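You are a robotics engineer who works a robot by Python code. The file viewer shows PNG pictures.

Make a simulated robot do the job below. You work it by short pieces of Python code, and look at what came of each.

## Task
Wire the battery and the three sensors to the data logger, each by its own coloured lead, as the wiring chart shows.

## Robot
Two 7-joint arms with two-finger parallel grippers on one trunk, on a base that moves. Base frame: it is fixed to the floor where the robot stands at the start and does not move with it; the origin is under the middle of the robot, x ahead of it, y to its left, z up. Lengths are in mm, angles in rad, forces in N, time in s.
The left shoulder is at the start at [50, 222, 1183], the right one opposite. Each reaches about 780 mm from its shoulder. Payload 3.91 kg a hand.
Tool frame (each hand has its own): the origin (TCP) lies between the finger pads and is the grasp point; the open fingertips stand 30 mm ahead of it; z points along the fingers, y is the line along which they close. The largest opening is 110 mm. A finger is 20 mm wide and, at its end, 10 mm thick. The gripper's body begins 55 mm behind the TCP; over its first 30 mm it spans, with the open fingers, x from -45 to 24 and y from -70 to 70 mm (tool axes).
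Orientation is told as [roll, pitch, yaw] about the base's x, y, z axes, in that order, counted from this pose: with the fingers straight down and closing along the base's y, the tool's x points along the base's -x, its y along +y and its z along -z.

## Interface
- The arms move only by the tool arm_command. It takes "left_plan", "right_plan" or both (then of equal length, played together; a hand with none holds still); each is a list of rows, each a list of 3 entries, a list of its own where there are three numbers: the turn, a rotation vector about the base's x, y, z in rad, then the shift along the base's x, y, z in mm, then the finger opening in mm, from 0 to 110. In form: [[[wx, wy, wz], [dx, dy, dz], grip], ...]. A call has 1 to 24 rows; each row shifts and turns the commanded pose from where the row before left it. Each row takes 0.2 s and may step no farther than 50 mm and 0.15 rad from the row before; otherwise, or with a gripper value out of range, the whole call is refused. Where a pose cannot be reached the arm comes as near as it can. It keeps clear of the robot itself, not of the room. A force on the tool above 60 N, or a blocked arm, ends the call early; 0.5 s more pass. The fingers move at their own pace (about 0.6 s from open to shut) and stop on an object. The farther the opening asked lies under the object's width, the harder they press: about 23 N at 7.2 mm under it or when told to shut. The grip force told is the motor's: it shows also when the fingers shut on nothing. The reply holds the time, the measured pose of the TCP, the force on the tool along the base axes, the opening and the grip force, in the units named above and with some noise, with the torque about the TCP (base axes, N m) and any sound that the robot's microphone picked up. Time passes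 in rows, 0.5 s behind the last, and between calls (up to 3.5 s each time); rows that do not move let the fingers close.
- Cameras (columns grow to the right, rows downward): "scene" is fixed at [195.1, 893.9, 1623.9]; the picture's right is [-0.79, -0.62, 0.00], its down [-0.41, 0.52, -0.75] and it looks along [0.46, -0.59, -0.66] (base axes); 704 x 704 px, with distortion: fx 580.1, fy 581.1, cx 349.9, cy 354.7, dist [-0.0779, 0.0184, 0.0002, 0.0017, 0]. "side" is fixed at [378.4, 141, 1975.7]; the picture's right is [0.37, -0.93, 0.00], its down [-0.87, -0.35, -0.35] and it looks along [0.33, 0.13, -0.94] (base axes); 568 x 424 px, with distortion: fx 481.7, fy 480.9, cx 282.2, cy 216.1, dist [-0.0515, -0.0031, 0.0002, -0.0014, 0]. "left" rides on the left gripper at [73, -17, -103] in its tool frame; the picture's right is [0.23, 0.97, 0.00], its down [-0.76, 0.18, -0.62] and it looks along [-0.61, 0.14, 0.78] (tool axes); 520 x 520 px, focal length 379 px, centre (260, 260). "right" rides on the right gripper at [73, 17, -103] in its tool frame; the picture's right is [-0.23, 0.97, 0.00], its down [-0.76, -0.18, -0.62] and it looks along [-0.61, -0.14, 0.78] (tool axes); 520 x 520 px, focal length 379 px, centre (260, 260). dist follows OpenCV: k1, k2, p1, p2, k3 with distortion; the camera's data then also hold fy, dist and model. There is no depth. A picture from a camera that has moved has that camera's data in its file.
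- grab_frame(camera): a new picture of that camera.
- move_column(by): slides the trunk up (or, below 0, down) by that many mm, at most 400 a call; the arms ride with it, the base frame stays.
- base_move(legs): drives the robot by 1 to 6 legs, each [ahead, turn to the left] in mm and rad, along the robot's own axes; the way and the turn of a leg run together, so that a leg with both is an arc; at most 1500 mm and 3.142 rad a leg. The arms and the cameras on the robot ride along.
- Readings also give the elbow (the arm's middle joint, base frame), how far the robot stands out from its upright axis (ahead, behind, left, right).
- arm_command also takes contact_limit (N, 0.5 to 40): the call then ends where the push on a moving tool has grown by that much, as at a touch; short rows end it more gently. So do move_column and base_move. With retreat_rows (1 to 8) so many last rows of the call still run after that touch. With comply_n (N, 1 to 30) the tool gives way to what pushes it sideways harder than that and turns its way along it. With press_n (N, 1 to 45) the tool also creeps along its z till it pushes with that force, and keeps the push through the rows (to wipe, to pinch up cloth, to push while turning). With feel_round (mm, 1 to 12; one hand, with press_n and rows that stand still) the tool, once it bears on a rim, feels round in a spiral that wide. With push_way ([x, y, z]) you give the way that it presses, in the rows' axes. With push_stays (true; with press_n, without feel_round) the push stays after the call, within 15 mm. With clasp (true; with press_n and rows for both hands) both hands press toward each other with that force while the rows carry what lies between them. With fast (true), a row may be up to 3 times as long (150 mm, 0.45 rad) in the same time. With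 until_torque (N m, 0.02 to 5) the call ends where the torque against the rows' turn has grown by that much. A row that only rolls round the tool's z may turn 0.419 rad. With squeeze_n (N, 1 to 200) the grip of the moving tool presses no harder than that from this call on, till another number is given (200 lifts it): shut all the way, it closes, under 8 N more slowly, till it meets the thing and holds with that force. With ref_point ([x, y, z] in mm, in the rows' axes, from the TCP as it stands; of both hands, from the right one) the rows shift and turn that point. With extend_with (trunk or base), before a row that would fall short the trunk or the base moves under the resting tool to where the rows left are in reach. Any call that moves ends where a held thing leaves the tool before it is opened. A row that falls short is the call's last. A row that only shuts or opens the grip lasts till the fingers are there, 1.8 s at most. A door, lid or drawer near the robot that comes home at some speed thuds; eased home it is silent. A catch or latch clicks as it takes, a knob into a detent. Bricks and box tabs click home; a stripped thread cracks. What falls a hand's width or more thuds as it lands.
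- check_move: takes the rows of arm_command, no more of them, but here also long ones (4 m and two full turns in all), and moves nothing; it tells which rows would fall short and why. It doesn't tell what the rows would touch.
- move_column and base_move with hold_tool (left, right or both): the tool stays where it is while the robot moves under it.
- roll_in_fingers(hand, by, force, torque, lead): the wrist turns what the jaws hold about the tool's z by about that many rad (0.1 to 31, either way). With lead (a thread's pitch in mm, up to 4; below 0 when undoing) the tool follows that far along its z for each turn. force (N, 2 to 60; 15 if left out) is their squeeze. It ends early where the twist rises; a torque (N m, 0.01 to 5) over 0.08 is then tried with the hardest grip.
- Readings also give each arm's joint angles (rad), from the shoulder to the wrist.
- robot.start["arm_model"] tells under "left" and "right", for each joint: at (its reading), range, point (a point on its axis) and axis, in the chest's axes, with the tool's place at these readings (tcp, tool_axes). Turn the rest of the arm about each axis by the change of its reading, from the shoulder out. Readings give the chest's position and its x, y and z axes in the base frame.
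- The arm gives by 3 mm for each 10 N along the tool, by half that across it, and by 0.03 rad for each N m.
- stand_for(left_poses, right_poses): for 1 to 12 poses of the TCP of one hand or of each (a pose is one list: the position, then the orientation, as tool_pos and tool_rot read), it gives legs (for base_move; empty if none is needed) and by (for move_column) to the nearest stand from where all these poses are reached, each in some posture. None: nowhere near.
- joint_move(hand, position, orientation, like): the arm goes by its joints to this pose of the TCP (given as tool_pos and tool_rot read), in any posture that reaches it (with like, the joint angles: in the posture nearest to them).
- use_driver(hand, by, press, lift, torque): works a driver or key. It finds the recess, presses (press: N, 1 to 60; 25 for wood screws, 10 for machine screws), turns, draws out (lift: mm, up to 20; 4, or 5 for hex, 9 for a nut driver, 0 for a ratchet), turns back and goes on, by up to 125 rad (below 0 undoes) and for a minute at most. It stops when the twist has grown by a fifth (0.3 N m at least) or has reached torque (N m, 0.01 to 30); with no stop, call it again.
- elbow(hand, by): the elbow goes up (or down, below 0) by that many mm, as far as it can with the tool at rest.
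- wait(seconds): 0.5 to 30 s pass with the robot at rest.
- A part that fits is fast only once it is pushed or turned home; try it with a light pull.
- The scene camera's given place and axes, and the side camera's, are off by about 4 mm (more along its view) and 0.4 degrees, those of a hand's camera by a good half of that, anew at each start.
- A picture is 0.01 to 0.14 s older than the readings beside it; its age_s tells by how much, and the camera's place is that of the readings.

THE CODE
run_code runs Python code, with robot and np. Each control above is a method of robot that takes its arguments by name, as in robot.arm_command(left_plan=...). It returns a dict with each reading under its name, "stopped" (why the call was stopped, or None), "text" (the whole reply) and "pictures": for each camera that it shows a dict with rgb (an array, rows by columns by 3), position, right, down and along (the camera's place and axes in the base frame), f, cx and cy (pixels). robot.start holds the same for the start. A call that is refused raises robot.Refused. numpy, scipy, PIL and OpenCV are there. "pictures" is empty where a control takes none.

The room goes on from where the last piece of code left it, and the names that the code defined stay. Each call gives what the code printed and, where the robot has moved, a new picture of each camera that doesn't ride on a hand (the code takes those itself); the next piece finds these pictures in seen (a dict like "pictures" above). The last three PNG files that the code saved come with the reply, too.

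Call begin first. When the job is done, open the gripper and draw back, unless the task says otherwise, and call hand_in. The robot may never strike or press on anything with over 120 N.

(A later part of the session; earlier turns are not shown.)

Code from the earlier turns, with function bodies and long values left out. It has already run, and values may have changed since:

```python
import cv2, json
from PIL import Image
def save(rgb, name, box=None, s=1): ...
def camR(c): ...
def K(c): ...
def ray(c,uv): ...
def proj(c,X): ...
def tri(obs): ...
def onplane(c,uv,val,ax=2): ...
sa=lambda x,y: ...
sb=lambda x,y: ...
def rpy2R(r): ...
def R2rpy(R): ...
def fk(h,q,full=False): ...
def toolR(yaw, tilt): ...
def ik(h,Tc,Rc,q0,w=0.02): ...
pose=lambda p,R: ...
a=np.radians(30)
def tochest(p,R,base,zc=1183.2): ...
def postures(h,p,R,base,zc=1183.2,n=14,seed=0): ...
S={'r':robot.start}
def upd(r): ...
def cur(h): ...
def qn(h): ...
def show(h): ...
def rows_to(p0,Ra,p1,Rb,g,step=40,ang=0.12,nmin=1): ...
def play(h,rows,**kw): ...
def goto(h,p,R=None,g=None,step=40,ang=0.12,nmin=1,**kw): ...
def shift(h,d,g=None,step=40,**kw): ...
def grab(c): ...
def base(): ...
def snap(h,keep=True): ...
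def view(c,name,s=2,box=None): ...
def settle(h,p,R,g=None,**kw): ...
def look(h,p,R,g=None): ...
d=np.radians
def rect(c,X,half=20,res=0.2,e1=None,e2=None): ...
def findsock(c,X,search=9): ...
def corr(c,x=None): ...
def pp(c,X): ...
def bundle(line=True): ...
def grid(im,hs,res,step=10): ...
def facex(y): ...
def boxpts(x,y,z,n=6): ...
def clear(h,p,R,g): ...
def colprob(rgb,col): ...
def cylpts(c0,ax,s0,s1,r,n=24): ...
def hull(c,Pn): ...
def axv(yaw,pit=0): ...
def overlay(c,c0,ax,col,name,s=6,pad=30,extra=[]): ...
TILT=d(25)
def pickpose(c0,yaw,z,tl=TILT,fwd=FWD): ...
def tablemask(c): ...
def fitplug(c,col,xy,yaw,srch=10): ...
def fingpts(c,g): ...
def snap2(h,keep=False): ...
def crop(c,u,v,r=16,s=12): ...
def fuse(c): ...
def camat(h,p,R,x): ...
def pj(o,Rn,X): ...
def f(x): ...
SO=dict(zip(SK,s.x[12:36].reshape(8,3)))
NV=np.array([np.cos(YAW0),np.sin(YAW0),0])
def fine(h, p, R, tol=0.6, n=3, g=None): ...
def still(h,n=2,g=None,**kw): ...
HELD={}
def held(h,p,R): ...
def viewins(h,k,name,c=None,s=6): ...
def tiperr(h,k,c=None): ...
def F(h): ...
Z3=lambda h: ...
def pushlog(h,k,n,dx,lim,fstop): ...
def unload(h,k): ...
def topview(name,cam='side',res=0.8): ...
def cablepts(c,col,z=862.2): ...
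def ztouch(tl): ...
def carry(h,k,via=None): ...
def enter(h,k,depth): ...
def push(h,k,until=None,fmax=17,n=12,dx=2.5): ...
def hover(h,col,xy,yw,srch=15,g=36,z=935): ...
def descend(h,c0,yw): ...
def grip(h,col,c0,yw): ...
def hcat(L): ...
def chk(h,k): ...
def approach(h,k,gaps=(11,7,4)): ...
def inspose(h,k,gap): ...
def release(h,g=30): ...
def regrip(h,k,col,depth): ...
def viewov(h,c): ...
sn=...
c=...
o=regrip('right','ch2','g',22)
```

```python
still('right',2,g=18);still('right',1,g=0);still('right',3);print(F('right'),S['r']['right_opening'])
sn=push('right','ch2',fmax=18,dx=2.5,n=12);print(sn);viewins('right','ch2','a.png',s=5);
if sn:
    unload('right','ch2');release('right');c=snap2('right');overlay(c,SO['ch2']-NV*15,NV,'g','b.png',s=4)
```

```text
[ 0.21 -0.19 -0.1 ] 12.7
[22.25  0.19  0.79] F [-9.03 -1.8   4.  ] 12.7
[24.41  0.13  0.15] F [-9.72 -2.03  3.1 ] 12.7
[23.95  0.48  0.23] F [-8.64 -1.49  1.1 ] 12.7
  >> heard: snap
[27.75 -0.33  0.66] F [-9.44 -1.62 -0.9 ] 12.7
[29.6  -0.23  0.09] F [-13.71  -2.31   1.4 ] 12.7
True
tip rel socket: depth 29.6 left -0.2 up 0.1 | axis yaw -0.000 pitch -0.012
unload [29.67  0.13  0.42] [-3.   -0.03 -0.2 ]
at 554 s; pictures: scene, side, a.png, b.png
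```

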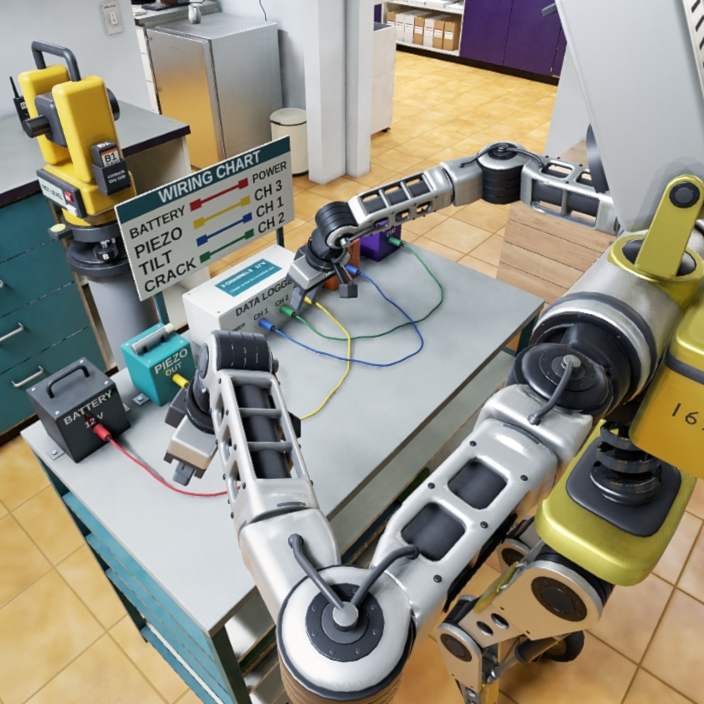

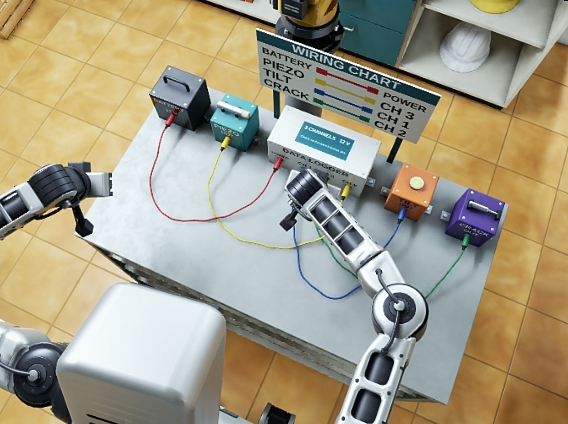

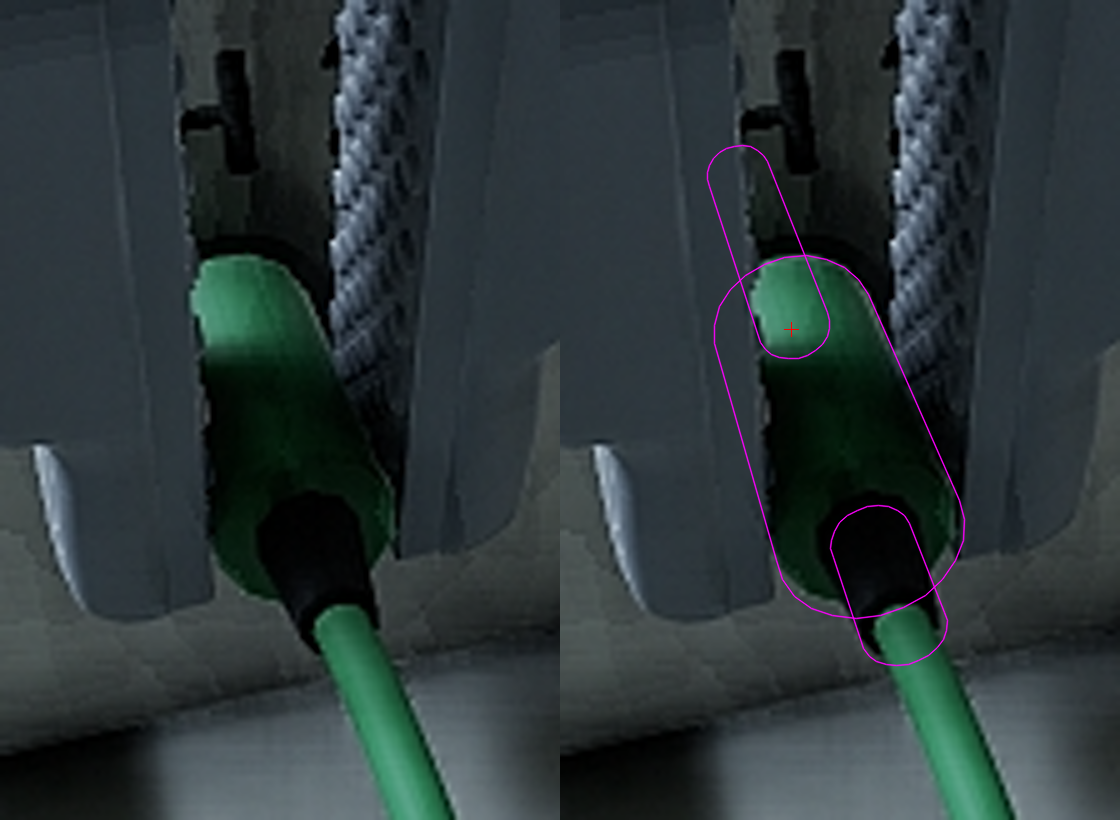

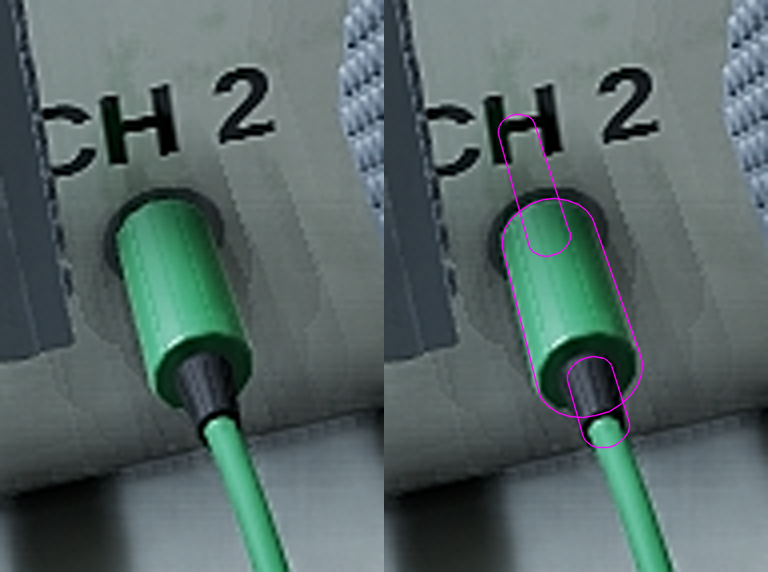

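```python
shift('right',[-10,0,40]);L=[]
look('right',[830,170,1030],toolR(1.0*0+0.3,d(-3)),110);c=snap2('right');L.append(c)
look('right',[790,-20,1010],toolR(-0.8,d(10)),110);c=snap2('right');L.append(c)
goto('right',[600,-150,1100],toolR(-0.2,a),110)
look('left',[800,330,1020],toolR(-0.6,d(8)),110);c=snap2('left');L.append(c)
look('left',[810,550,1020],toolR(0.8,d(8)),110);c=snap2('left');L.append(c)
goto('left',[600,660,1100],toolR(0.1,a),110)
ims=[cv2.resize(np.ascontiguousarray(np.rot90(c['rgb'],2))[200:],None,fx=1.8,fy=1.8,interpolation=cv2.INTER_CUBIC) for c in L]
Image.fromarray(np.vstack([np.hstack(ims[:2]),np.hstack(ims[2:])])).save('a.png')
upd(robot.wait(seconds=5));topview('b.png');show('left');show('right')
```

```text
>> right hand out of reach, approached as far as the arm can: row 5 (row 5: joint 7 at its end (1 is at the shoulder); short by 7.0 mm and 0.07 rad)
left t 576.0 pos [602.6, 660.8, 1100.5] rot [0.0, -0.527, 0.1] F [-0.2, -0.3, 0.2] M [0.01, 0.06, 0.02] open 110.1 gf 0.1 
   q [1.669, 1.777, -1.487, 2.231, -1.775, 1.292, -2.52] el [250.3, 769.7, 1218.5]
right t 576.0 pos [599.5, -146.4, 1093.7] rot [0.005, -0.525, -0.2] F [0.9, 0.9, 0.3] M [-0.01, -0.03, -0.02] open 110.4 gf 0.1 
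   q [1.726, 1.609, -1.58, 2.227, -1.855, 1.316, -2.335] el [255.6, -268.0, 1223.3]
at 576 s; pictures: scene, side, a.png, b.png
```

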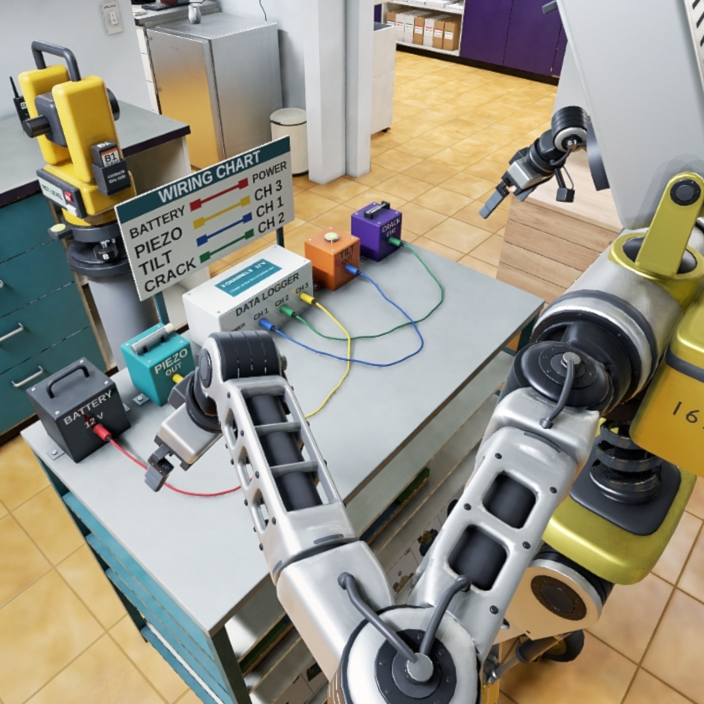

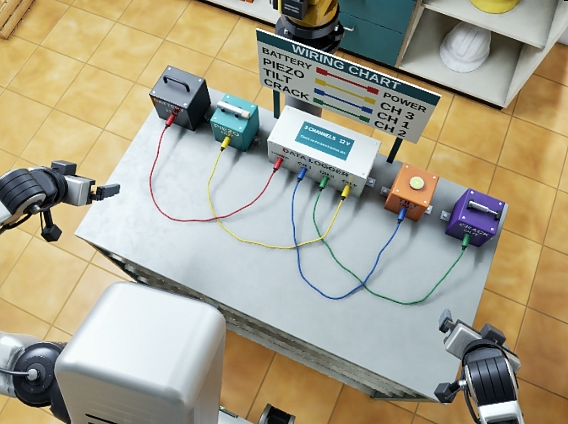

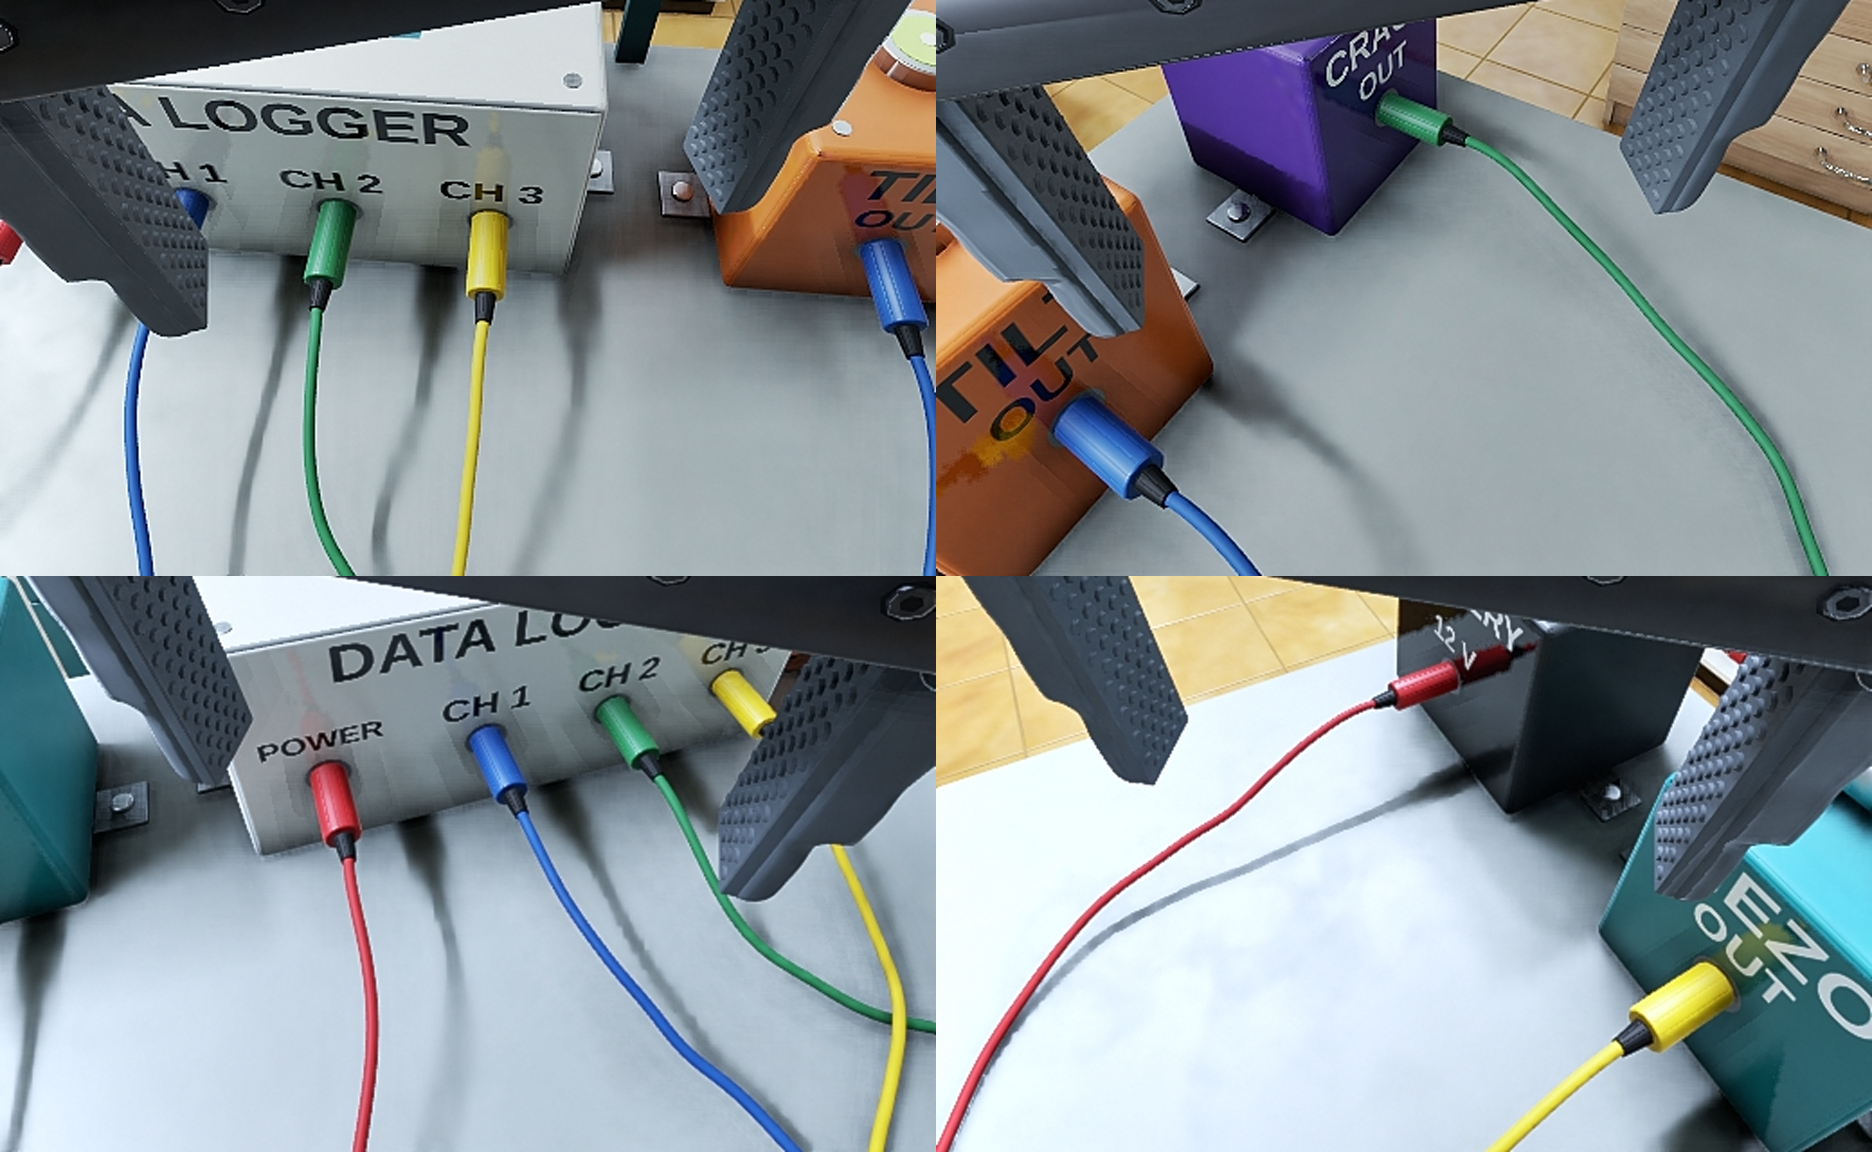

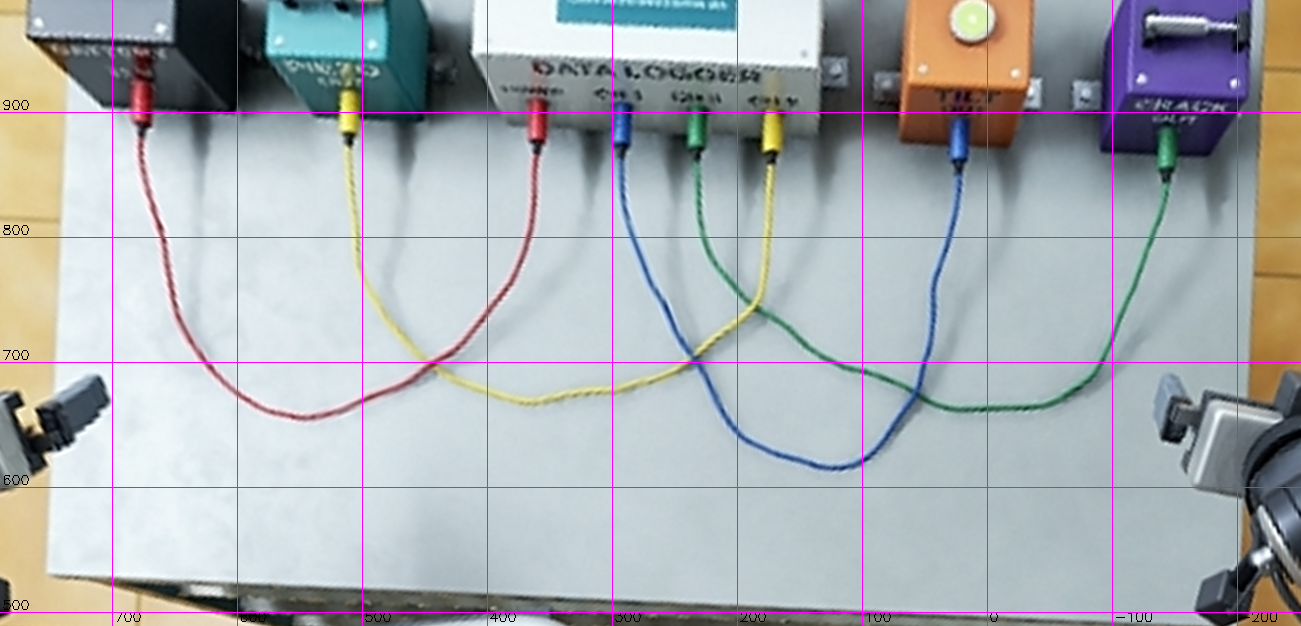

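Request:
hand_in()

```text
Handed in.
```

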